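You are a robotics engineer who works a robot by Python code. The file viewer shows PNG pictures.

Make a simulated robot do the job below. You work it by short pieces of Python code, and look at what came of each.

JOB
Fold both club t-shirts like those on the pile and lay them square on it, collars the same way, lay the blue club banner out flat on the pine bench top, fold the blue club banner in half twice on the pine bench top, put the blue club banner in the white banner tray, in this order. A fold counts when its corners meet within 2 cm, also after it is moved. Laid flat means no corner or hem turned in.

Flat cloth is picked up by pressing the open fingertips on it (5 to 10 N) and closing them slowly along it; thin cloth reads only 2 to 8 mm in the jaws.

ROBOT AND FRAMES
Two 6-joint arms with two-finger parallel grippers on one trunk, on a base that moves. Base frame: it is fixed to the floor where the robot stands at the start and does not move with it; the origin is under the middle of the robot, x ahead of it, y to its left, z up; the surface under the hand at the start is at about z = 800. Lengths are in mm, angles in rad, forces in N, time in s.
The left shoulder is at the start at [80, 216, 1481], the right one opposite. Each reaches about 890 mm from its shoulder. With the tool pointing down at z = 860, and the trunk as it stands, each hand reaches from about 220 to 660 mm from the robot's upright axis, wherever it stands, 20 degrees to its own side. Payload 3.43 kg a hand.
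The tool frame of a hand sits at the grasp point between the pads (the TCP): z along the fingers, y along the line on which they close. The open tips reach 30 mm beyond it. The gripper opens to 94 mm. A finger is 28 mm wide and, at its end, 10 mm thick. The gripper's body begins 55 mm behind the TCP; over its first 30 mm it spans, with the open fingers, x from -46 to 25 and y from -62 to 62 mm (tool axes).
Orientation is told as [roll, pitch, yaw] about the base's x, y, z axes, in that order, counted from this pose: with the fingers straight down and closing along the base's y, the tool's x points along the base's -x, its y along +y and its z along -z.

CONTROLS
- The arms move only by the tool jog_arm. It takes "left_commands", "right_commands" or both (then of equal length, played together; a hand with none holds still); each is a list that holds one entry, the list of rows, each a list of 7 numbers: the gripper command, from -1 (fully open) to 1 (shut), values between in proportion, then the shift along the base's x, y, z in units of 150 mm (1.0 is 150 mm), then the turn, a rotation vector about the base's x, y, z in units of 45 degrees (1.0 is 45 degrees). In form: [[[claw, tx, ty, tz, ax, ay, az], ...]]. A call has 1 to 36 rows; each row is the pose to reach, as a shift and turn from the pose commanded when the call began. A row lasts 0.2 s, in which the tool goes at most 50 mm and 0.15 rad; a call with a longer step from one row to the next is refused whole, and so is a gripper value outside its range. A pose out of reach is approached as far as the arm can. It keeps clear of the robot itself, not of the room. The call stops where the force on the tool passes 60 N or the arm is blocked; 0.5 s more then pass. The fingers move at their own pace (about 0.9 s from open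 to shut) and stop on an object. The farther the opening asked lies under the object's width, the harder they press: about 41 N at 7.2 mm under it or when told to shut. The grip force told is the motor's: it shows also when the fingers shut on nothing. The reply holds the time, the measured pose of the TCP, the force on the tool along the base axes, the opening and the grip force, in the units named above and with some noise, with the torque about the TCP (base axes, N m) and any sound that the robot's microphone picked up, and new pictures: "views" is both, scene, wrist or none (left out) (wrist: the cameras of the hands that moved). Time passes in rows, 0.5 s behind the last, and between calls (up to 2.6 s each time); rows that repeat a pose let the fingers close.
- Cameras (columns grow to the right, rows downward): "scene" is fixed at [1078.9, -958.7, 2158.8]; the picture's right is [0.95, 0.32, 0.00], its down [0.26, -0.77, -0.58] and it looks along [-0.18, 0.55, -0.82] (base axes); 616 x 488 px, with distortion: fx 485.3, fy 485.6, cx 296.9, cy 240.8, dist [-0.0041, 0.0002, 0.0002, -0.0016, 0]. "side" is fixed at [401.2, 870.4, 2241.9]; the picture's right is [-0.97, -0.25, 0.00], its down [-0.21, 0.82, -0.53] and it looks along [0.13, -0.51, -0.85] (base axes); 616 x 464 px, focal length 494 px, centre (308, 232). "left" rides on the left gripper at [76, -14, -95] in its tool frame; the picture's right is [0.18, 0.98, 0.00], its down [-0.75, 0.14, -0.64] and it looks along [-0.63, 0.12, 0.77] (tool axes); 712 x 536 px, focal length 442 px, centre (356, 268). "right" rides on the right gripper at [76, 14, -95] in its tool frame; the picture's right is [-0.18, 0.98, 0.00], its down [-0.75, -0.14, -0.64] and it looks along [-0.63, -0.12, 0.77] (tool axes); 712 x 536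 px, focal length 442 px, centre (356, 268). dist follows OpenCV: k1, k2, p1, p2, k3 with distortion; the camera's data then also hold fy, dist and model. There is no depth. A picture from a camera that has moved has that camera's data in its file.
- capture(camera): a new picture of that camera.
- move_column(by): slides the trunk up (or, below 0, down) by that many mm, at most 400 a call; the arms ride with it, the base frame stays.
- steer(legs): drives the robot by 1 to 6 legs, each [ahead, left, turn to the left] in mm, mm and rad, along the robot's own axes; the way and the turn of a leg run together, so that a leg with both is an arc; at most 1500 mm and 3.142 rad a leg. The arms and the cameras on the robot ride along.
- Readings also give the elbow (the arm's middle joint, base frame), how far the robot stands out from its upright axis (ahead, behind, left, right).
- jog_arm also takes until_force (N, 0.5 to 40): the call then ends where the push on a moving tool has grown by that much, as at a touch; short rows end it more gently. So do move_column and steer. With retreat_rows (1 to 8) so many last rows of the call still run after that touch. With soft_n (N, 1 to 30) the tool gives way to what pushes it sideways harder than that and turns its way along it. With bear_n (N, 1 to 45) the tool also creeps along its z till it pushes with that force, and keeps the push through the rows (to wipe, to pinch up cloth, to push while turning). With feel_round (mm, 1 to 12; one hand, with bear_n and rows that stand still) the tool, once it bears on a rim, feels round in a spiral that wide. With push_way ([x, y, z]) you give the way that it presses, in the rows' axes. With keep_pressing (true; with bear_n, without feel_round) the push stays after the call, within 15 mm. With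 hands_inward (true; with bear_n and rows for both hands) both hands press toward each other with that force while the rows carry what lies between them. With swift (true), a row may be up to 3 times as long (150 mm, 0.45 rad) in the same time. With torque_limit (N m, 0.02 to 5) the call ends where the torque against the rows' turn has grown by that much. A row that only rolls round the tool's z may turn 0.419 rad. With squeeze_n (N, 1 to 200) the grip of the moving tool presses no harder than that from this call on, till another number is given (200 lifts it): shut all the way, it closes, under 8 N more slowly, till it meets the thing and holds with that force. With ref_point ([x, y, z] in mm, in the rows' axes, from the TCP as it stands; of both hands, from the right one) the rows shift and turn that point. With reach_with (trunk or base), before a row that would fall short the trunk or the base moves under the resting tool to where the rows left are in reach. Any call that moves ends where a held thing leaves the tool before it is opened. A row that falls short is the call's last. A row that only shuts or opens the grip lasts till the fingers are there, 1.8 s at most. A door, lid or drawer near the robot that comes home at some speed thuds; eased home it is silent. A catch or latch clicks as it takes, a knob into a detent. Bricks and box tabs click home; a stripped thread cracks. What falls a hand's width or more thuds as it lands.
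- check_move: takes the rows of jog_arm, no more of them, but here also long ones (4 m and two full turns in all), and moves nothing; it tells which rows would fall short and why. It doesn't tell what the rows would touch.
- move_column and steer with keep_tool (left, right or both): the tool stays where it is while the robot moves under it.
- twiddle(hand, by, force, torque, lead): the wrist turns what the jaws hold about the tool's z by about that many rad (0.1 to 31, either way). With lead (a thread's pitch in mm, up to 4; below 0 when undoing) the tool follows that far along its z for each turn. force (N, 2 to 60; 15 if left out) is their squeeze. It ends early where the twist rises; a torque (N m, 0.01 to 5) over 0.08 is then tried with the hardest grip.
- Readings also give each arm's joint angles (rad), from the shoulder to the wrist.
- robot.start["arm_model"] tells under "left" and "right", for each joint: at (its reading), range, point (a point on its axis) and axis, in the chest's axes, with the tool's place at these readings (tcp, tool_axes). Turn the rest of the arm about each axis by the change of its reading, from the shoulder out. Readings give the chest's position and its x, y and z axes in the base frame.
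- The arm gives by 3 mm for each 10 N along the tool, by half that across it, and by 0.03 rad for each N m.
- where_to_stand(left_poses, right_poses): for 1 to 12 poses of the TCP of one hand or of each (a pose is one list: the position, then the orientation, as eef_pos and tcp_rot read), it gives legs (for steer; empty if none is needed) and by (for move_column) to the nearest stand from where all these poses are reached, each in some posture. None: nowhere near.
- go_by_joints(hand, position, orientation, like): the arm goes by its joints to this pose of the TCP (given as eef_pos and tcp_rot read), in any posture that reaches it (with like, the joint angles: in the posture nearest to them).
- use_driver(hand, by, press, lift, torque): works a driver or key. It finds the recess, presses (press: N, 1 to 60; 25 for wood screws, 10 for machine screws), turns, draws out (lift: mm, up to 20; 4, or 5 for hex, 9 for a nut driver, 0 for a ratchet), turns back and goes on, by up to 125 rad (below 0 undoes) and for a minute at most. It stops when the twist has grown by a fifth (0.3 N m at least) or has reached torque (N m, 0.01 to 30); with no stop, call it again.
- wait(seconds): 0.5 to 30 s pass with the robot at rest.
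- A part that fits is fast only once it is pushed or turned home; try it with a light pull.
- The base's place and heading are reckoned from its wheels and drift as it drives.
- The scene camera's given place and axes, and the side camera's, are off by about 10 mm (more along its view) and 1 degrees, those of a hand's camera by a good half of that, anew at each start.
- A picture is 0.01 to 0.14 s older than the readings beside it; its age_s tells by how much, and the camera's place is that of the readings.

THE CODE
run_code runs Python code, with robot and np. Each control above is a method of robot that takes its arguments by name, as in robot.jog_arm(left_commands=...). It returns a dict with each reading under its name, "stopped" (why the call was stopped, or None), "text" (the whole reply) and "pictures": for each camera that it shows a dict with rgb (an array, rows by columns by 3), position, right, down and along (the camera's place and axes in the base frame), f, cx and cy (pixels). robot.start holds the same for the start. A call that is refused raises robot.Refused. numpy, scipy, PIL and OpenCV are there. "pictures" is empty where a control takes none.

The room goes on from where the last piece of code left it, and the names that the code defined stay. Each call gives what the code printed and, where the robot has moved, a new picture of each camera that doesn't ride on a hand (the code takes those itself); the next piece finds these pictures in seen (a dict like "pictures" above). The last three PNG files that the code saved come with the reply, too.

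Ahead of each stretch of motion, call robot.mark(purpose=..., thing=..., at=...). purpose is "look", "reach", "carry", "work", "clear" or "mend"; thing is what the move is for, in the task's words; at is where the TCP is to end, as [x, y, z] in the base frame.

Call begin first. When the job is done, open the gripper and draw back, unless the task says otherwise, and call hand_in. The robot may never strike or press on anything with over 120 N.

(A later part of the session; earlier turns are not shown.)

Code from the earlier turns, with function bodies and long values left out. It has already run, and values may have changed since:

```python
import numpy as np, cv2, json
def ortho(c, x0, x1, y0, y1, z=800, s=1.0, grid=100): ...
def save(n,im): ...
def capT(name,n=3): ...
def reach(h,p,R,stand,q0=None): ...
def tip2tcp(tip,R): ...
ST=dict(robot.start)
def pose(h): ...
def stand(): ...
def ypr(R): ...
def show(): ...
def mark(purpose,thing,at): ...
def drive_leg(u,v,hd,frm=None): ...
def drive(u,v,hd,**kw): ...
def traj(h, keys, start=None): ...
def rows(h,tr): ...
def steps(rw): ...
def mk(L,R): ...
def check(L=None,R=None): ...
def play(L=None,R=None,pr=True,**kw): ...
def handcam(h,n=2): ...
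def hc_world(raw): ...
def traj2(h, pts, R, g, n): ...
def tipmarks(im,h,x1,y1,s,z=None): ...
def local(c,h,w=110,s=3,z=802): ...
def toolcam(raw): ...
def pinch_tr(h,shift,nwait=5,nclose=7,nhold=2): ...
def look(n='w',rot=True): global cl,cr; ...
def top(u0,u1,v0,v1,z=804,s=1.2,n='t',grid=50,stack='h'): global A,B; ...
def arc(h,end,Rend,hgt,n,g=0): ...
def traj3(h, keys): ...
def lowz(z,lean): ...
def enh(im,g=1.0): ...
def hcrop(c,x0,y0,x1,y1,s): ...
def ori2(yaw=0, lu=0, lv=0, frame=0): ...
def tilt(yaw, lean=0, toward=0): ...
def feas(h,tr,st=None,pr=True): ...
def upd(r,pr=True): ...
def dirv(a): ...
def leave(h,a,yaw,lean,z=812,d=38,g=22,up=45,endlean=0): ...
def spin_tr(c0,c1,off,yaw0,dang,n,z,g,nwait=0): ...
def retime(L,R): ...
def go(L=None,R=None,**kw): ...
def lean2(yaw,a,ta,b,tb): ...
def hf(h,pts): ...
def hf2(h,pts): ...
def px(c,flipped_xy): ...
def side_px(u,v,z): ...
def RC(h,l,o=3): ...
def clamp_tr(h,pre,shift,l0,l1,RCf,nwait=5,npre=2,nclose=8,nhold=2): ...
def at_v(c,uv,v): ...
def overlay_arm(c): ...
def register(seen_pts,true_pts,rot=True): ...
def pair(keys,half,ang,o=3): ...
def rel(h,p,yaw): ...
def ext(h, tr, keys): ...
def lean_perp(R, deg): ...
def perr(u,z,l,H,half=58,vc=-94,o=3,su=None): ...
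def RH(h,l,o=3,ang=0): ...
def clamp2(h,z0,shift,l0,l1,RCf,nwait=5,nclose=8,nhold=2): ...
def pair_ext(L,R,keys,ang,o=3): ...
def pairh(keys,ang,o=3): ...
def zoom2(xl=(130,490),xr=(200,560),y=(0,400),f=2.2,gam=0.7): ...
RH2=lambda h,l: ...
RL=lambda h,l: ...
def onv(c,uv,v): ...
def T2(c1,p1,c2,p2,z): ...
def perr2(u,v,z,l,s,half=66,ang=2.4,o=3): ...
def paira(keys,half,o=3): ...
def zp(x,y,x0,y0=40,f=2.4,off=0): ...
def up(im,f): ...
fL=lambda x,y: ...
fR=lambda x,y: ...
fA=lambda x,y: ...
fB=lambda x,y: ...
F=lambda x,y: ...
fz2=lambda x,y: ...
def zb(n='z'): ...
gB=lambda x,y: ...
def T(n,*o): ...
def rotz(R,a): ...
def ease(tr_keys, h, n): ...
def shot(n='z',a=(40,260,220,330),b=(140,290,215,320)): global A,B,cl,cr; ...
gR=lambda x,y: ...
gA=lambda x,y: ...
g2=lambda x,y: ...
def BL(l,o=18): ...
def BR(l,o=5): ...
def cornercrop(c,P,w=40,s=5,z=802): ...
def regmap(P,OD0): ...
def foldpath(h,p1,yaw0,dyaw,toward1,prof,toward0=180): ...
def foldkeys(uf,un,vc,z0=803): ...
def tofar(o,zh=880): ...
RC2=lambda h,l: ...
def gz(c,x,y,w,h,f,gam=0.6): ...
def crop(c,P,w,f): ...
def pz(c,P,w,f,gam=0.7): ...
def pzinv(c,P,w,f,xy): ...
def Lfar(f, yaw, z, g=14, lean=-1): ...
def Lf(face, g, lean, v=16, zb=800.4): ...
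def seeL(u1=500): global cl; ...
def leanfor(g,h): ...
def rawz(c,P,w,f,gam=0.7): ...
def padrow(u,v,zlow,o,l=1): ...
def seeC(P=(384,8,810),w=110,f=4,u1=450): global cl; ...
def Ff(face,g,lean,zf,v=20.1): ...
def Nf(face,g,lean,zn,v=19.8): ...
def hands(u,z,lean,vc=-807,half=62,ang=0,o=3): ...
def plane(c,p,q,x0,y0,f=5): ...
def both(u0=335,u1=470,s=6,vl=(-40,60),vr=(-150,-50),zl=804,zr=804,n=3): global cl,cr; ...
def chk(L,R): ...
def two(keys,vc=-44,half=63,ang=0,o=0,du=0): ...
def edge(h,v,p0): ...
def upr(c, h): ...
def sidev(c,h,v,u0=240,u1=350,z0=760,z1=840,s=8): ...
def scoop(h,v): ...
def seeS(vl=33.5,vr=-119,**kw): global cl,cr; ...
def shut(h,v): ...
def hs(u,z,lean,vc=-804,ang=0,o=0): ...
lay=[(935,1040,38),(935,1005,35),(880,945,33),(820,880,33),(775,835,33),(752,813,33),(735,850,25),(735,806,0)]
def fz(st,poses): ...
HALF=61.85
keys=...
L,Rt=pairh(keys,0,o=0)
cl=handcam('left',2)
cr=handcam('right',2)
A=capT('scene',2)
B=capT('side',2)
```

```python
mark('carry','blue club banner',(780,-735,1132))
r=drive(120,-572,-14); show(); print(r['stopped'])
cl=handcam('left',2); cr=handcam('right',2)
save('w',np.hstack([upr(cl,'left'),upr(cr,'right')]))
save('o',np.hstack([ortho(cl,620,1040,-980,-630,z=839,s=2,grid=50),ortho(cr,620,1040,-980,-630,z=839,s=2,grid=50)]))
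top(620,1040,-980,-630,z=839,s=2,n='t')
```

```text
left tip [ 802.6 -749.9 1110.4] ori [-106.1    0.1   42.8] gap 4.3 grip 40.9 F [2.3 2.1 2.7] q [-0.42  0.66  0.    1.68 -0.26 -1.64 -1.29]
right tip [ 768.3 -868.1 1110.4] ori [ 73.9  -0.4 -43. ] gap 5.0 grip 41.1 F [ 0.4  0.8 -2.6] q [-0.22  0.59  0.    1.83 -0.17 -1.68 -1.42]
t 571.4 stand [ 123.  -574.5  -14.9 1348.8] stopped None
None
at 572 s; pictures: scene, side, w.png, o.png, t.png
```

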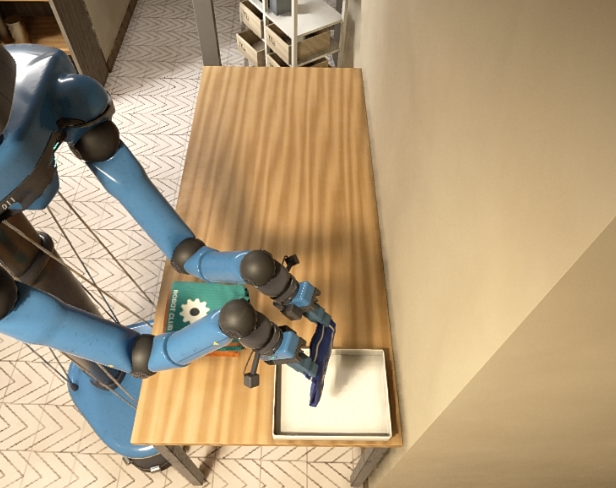

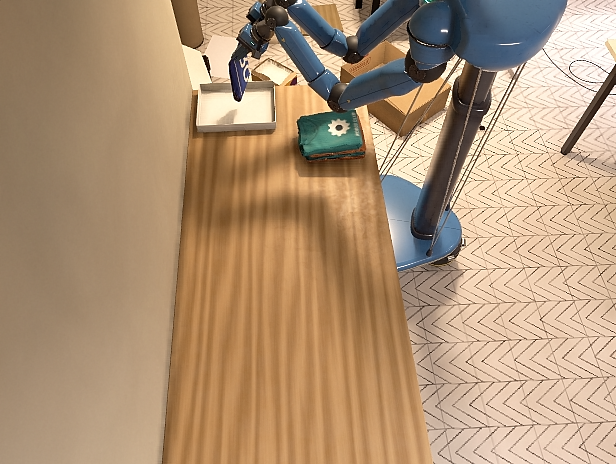

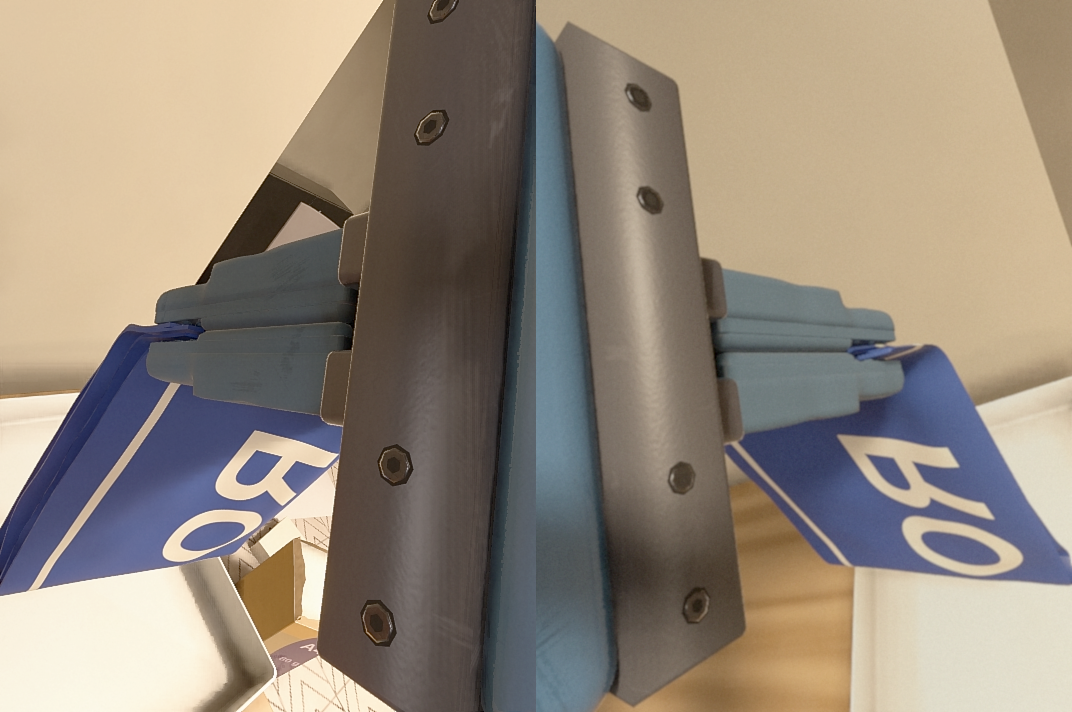

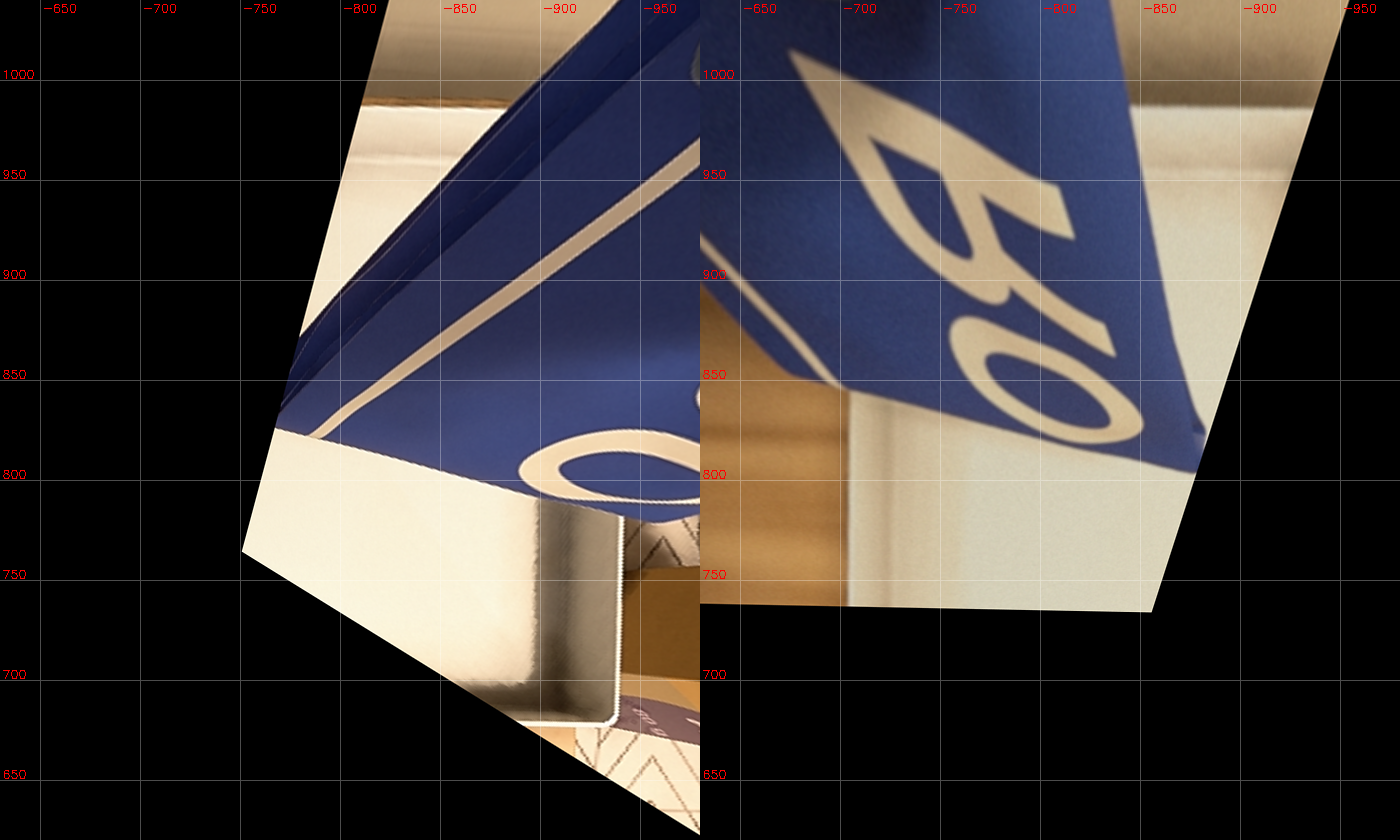

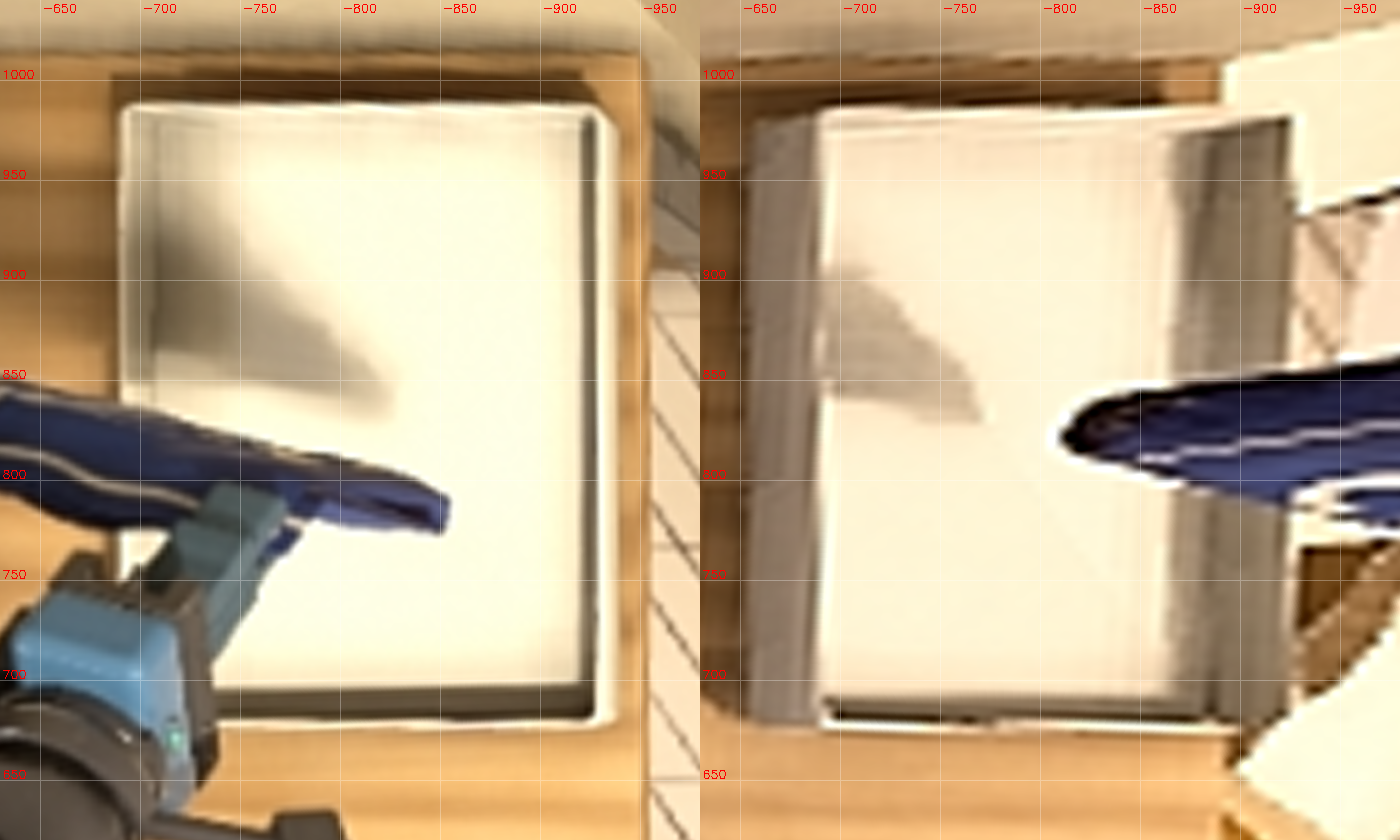

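```python
print(ST['left_elbow'],ST['right_elbow'])
def pair2(keys,o=0):
    return [traj3(h,[(n,np.array(p,float)+sg*HALF*dirv(90+a),RH(h,l,o,a),g) for n,p,l,a,g in keys]) for h,sg in(('left',1),('right',-1))]
VC=-818
k1=[(4,(835,-813,1090),43,-9,0),(9,(918,VC-1,1048),41,-2,0),(12,(933,VC-2,1022),40,-0.9,0),(13,(934,VC-2,1018),40,-0.9,0)]
k2=[(16,(929,VC-2,1000),39,-0.9,0),(19,(905,VC-1.5,975),38,-0.9,0),(23,(850,VC-0.5,927),35,-0.9,0),(27,(800,VC,875),33,-0.9,0),(30,(770,VC,838),33,-0.9,0),(34,(752,VC,817),33,-0.9,0)]
L,Rt=pair2(k1+k2); print(chk(*retime(L,Rt))[:600])
feas('left',L); feas('right',Rt)
```

```text
[584.0, -406.0, 1087.0] [581.0, -684.0, 1069.0]
every row is in reach
left err 0.0 at 2 qmin [-0.52  0.49  0.    0.7  -0.42 -1.61 -1.26] qmax [-0.35  1.    0.    1.63 -0.29 -1.13 -0.72]
right err 0.0 at 29 qmin [-0.21  0.37  0.    0.73 -0.14 -1.64 -1.73] qmax [-0.11  0.99  0.    1.78  0.09 -1.03 -1.44]
at 572 s; pictures: scene, side
```

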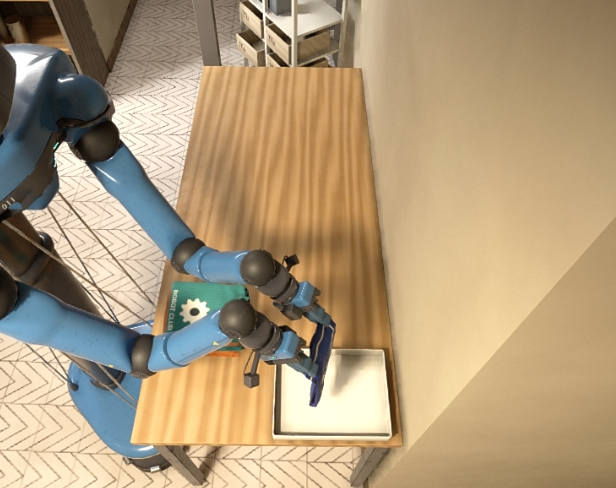

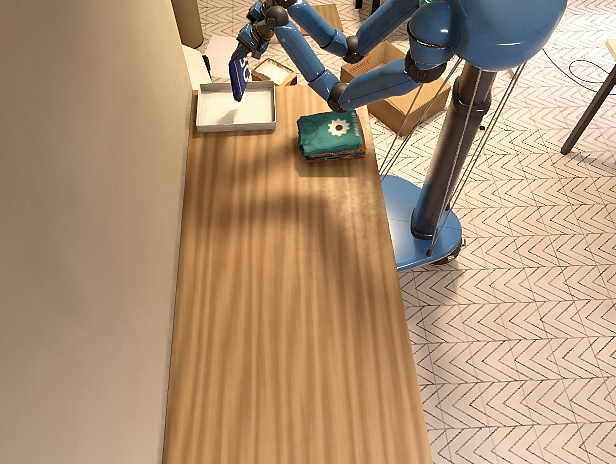

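```python
mark('carry','blue club banner',(915,-758,1041))
go(*pair2(k1))
cl=handcam('left',2); cr=handcam('right',2)
save('w',np.hstack([upr(cl,'left'),upr(cr,'right')]))
top(620,1040,-980,-630,z=815,s=2,n='t')
save('o',np.hstack([ortho(cl,780,1040,-980,-660,z=839,s=2.2,grid=50),ortho(cr,780,1040,-980,-660,z=839,s=2.2,grid=50)]))
```

```text
left tip [ 935.3 -759.2 1017.3] ori [-90.9  -0.2  40.2] gap 4.3 grip 40.9 F [2.  0.7 1. ] q [-0.35  0.99  0.    0.74 -0.41 -1.16 -0.92]
right tip [ 933.4 -883.2 1017.8] ori [ 88.8   0.3 -40.2] gap 5.0 grip 40.7 F [-0.2  0.1 -0.3] q [-0.14  0.98  0.    0.76  0.08 -1.05 -1.68]
t 575.3 stand [ 123.1 -574.9  -14.9 1348.8] stopped None
at 576 s; pictures: scene, side, w.png, t.png, o.png
```

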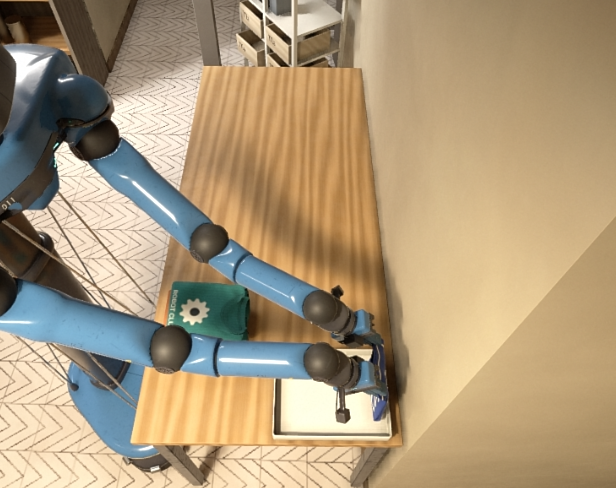

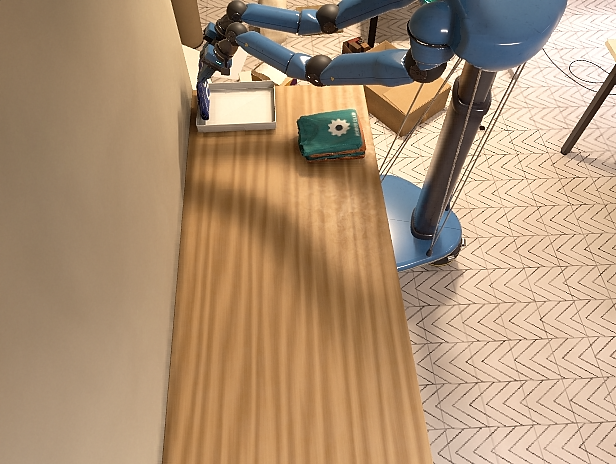

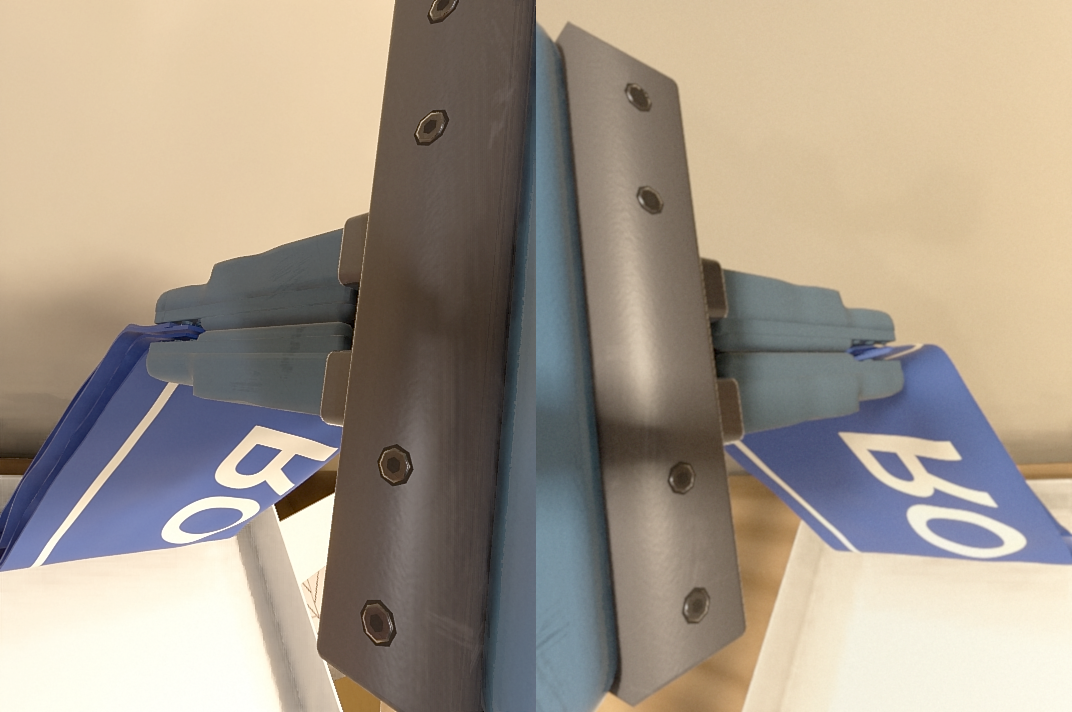

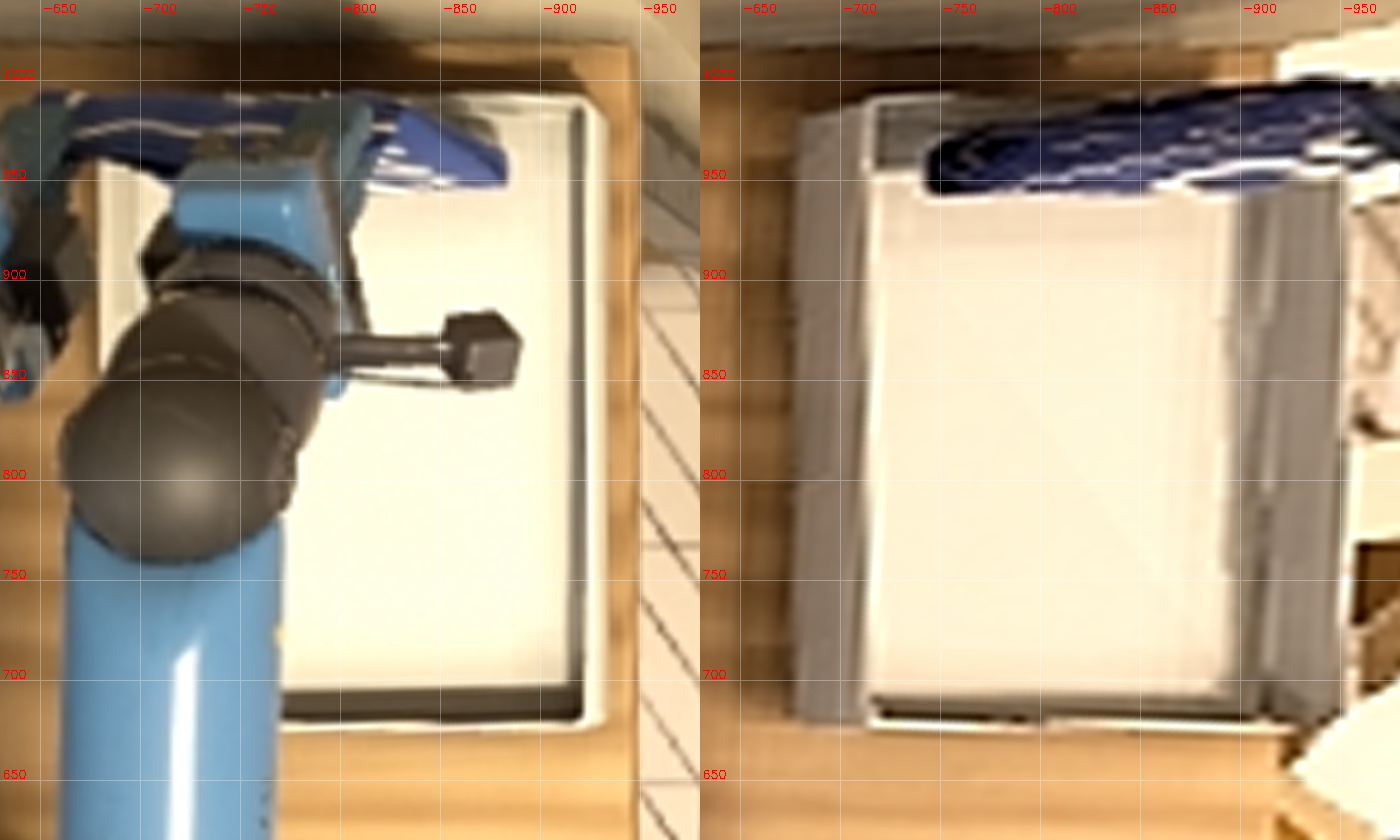

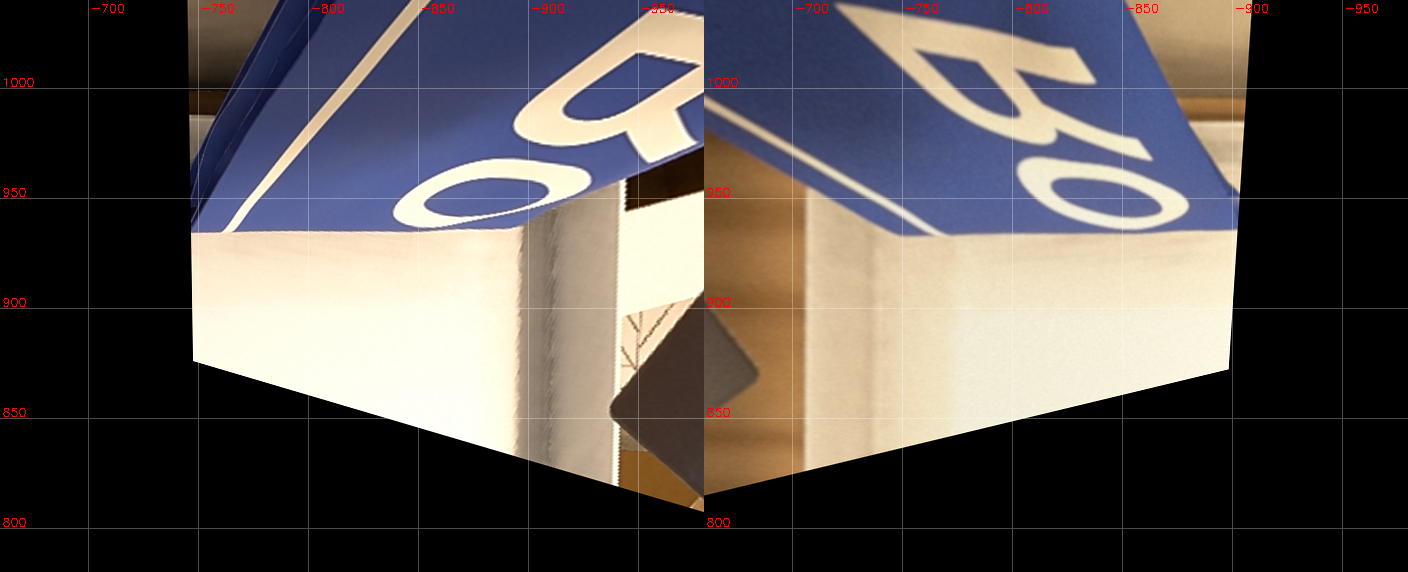

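```python
VC=-819.5
k2=[(3,(929,VC-2,1000),39,-0.9,0),(6,(905,VC-1.5,975),38,-0.9,0),(10,(850,VC-0.5,927),35,-0.9,0),(14,(800,VC,875),33,-0.9,0),(17,(770,VC,838),33,-0.9,0),(21,(753,VC,817.5),33,-0.9,0),(22,(753,VC,817),33,-0.9,0)]
mark('carry','blue club banner',(737,-758,842))
go(*pair2(k2))
print(ST['left_elbow'],ST['right_elbow'])
cl=handcam('left',3); cr=handcam('right',3)
save('w',np.hstack([gz(cl,0,0,712,400,1.2,0.8),gz(cr,0,0,712,400,1.2,0.8)]))
top(620,1040,-980,-630,z=810,s=2,n='t')
save('a',np.hstack([sidev(cl,'left',pose('left')[0][1]+14.5,700,810,790,870),sidev(cr,'right',pose('right')[0][1]-14,700,810,790,870)]))
```

```text
left tip [ 754.9 -758.4  820.3] ori [-90.8   0.4  33.3] gap 4.6 grip 41.0 F [4.9 0.1 6. ] q [-0.52  0.49  0.    1.11 -0.42 -1.18 -0.72]
right tip [ 751.9 -880.7  817.7] ori [ 89.3  -0.1 -32.9] gap 4.3 grip 41.0 F [-1.2 -1.1  1.7] q [-0.11  0.37  0.    1.28  0.08 -1.09 -1.73]
t 580.6 stand [ 123.2 -574.8  -14.9 1348.8] stopped None
[529.0, -405.0, 1046.0] [520.0, -718.0, 1025.0]
at 581 s; pictures: scene, side, w.png, t.png, a.png
```

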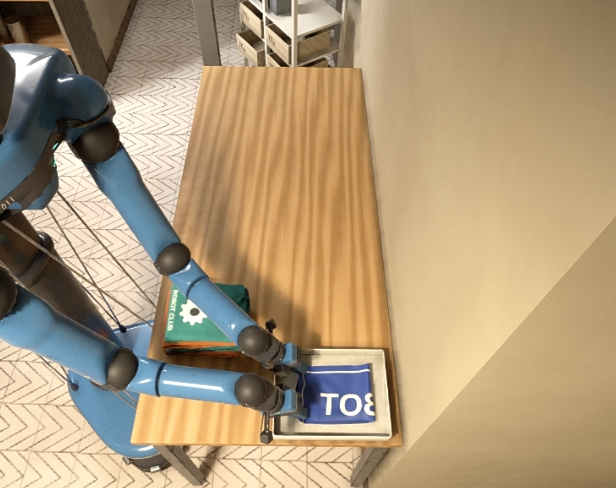

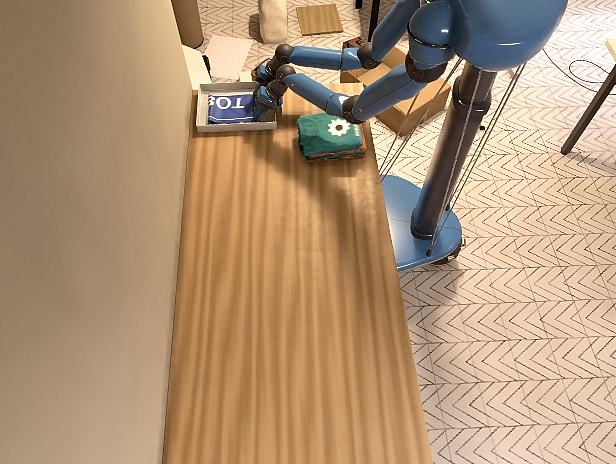

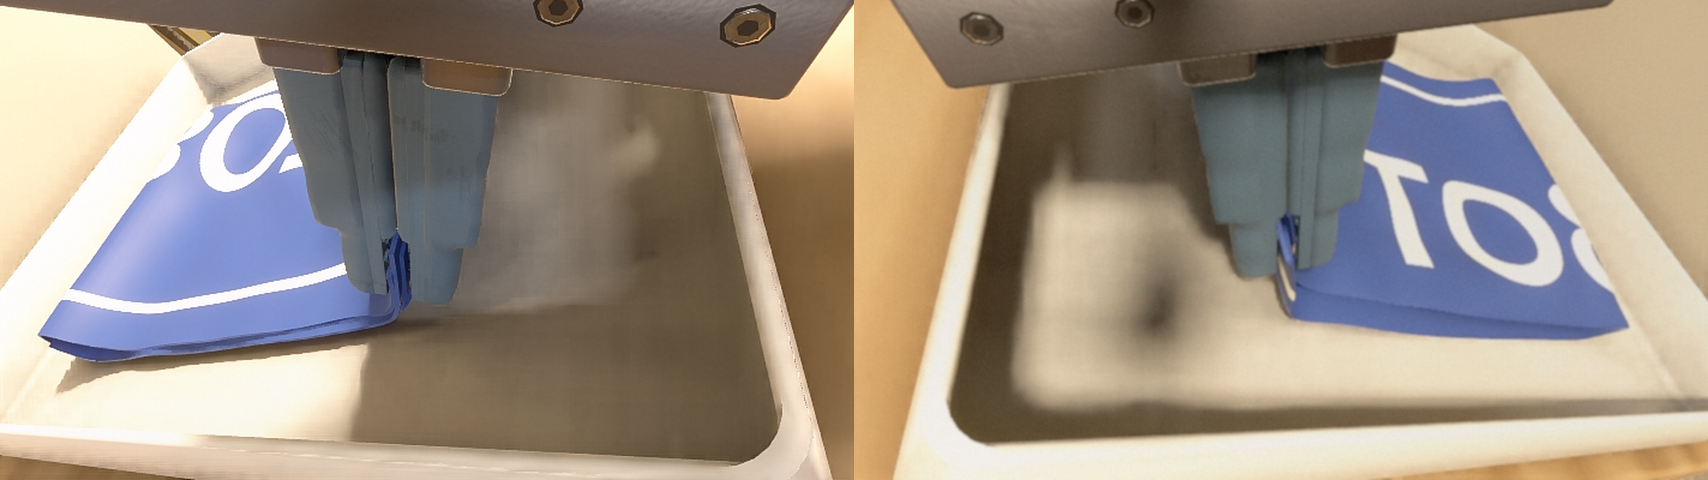

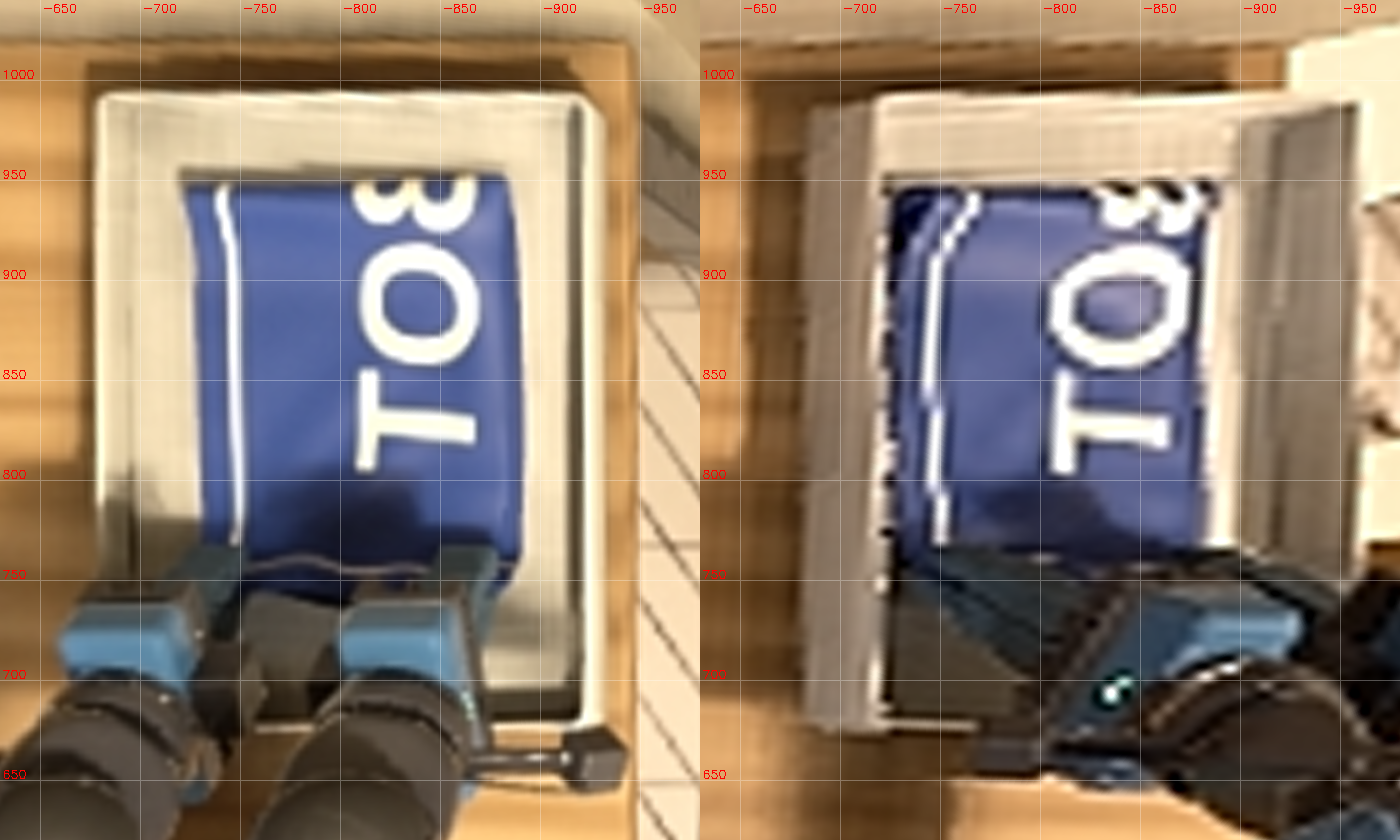

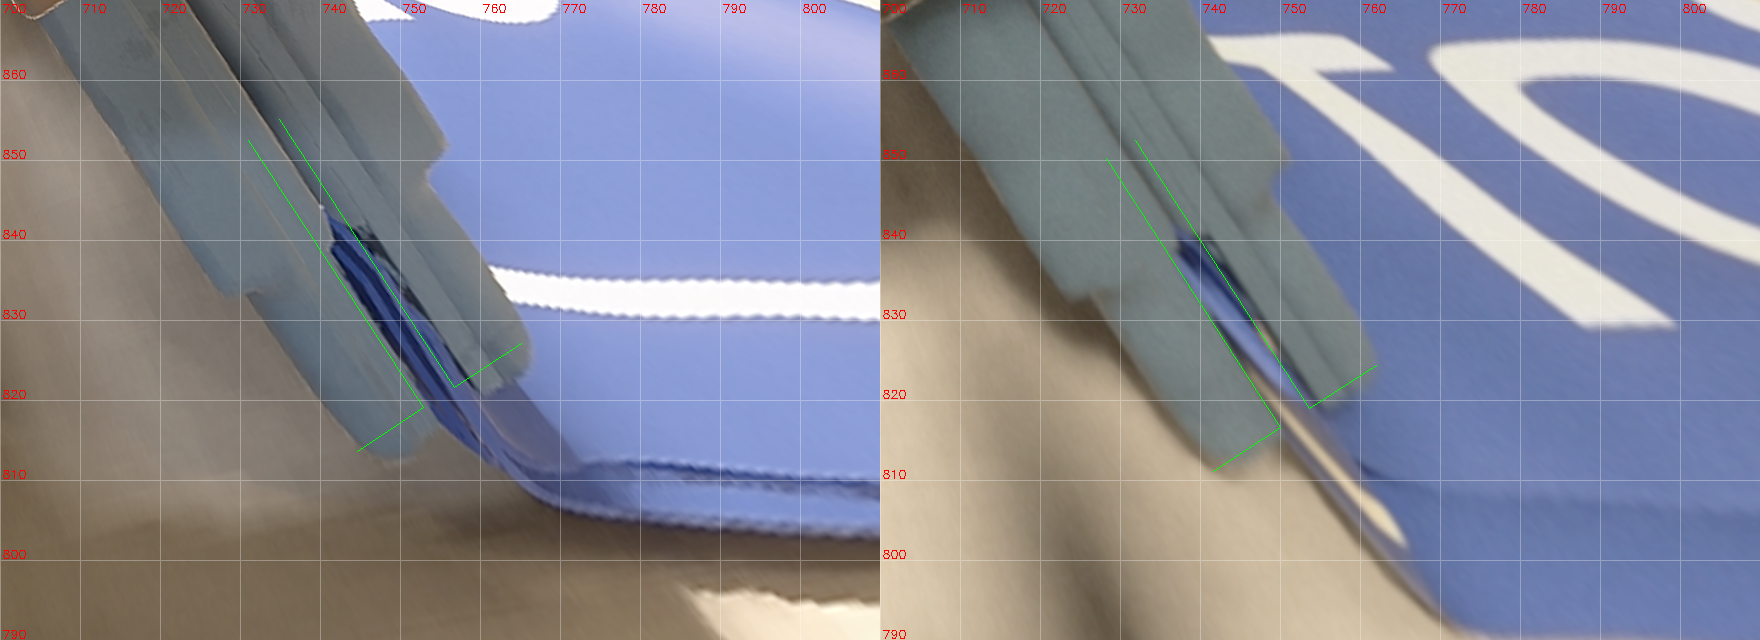

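```python
def rel(h):
    p,R=pose(h); v=p[1]; z0=p[2]
    return traj3(h,[(1,p+[0,0,0.5],R,12.5),(4,p+[0,0,2],R,13),(8,(740,v,z0+6),RH(h,31,0,-0.9),14),(12,(728,v,836),RH(h,27,0,-0.9),14),(15,(728,v,866),RH(h,20,0,-0.9),30),(18,(738,v,872),RH(h,14,0,-0.9),66)])
L,Rt=rel('left'),rel('right')
mark('clear','blue club banner',(731,-758,900))
go(L,Rt)
both(690,830,5.5,vl=(-820,-710),vr=(-930,-820),zl=807,zr=807)
top(620,1040,-980,-630,z=810,s=2,n='t'); print(cl['position'],cr['position'])
```

```text
left tip [ 737.5 -756.9  869.3] ori [-91.   -0.1  13.5] gap 66.3 grip 0.1 F [ 3.  -0.2 -0.7] q [-0.45  0.63  0.    1.12 -0.15 -1.57 -0.89]
right tip [ 738.6 -880.9  871.5] ori [ 89.3  -0.2 -13.8] gap 66.3 grip 0.1 F [ 1.2  0.5 -2. ] q [-0.12  0.56  0.    1.24  0.03 -1.57 -1.69]
t 586.4 stand [ 123.1 -574.8  -14.9 1348.8] stopped None
[ 695.33022479 -684.47551937  984.02720099] [ 693.62294675 -961.3801545   993.33996601]
at 586 s; pictures: scene, side, o.png, w.png, t.png
```

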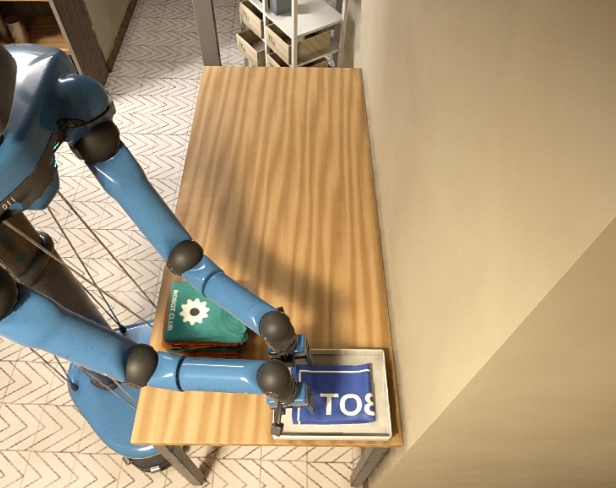

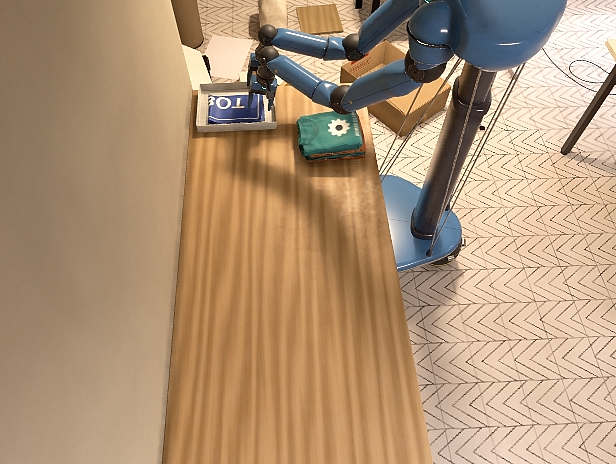

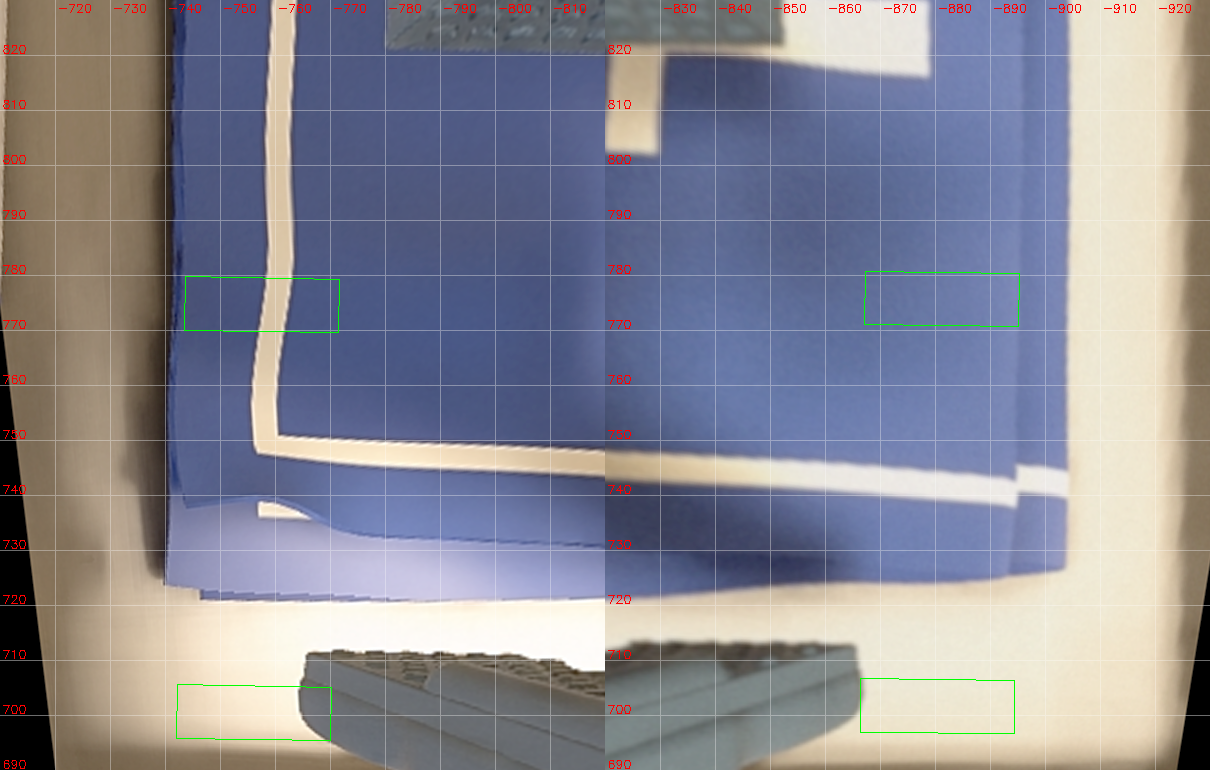

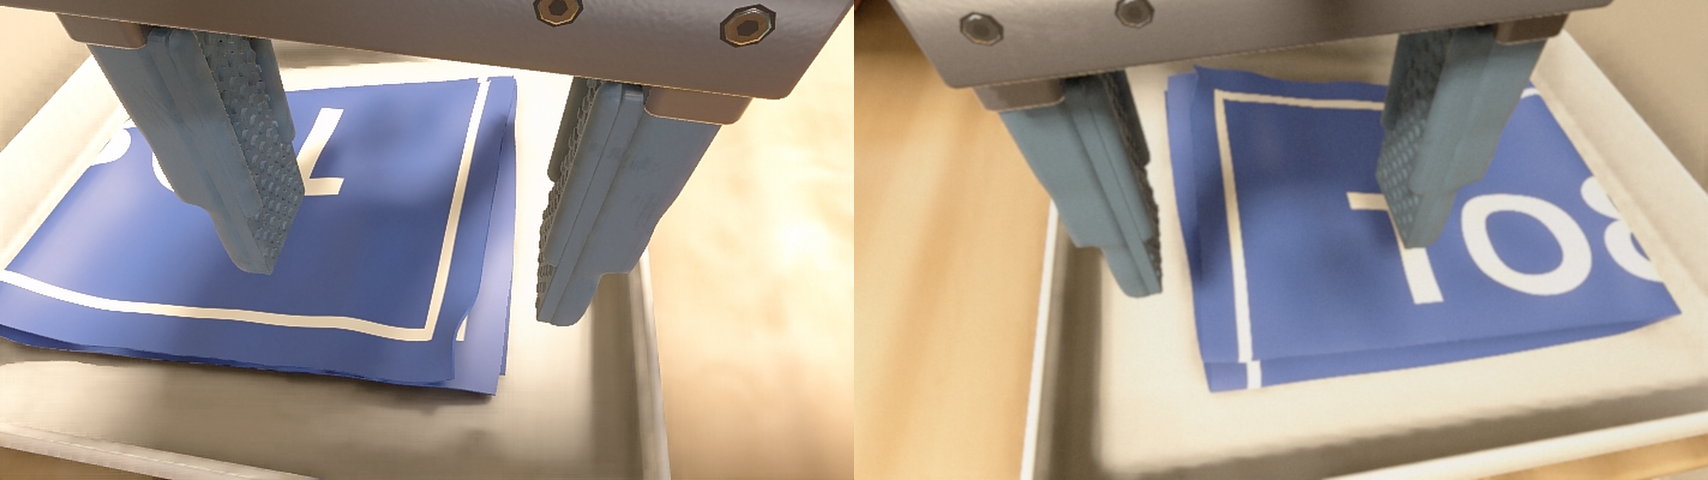

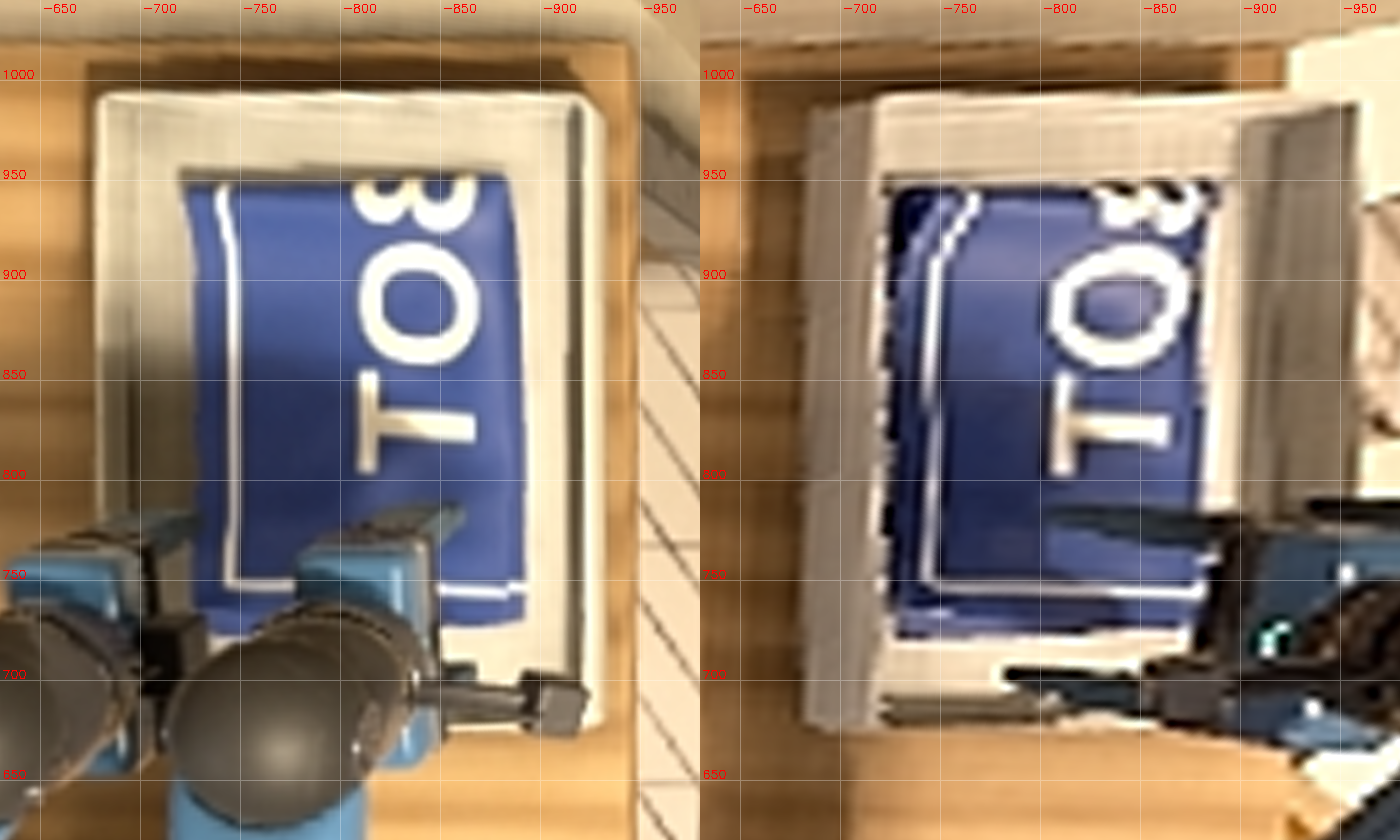

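```python
cl=handcam('left',6); cr=handcam('right',6)
P=(732,-745,810)
save('a',np.hstack([pz(cl,P,45,9,0.7),pz(cr,P,30,13.5,0.7)]))
A=capT('scene',3);B=capT('side',3)
save('c',np.hstack([rawz(A,(470,-600,880),60,6),rawz(B,(470,-600,880),60,6)]))
```

```text
at 586 s; pictures: a.png, c.png
```

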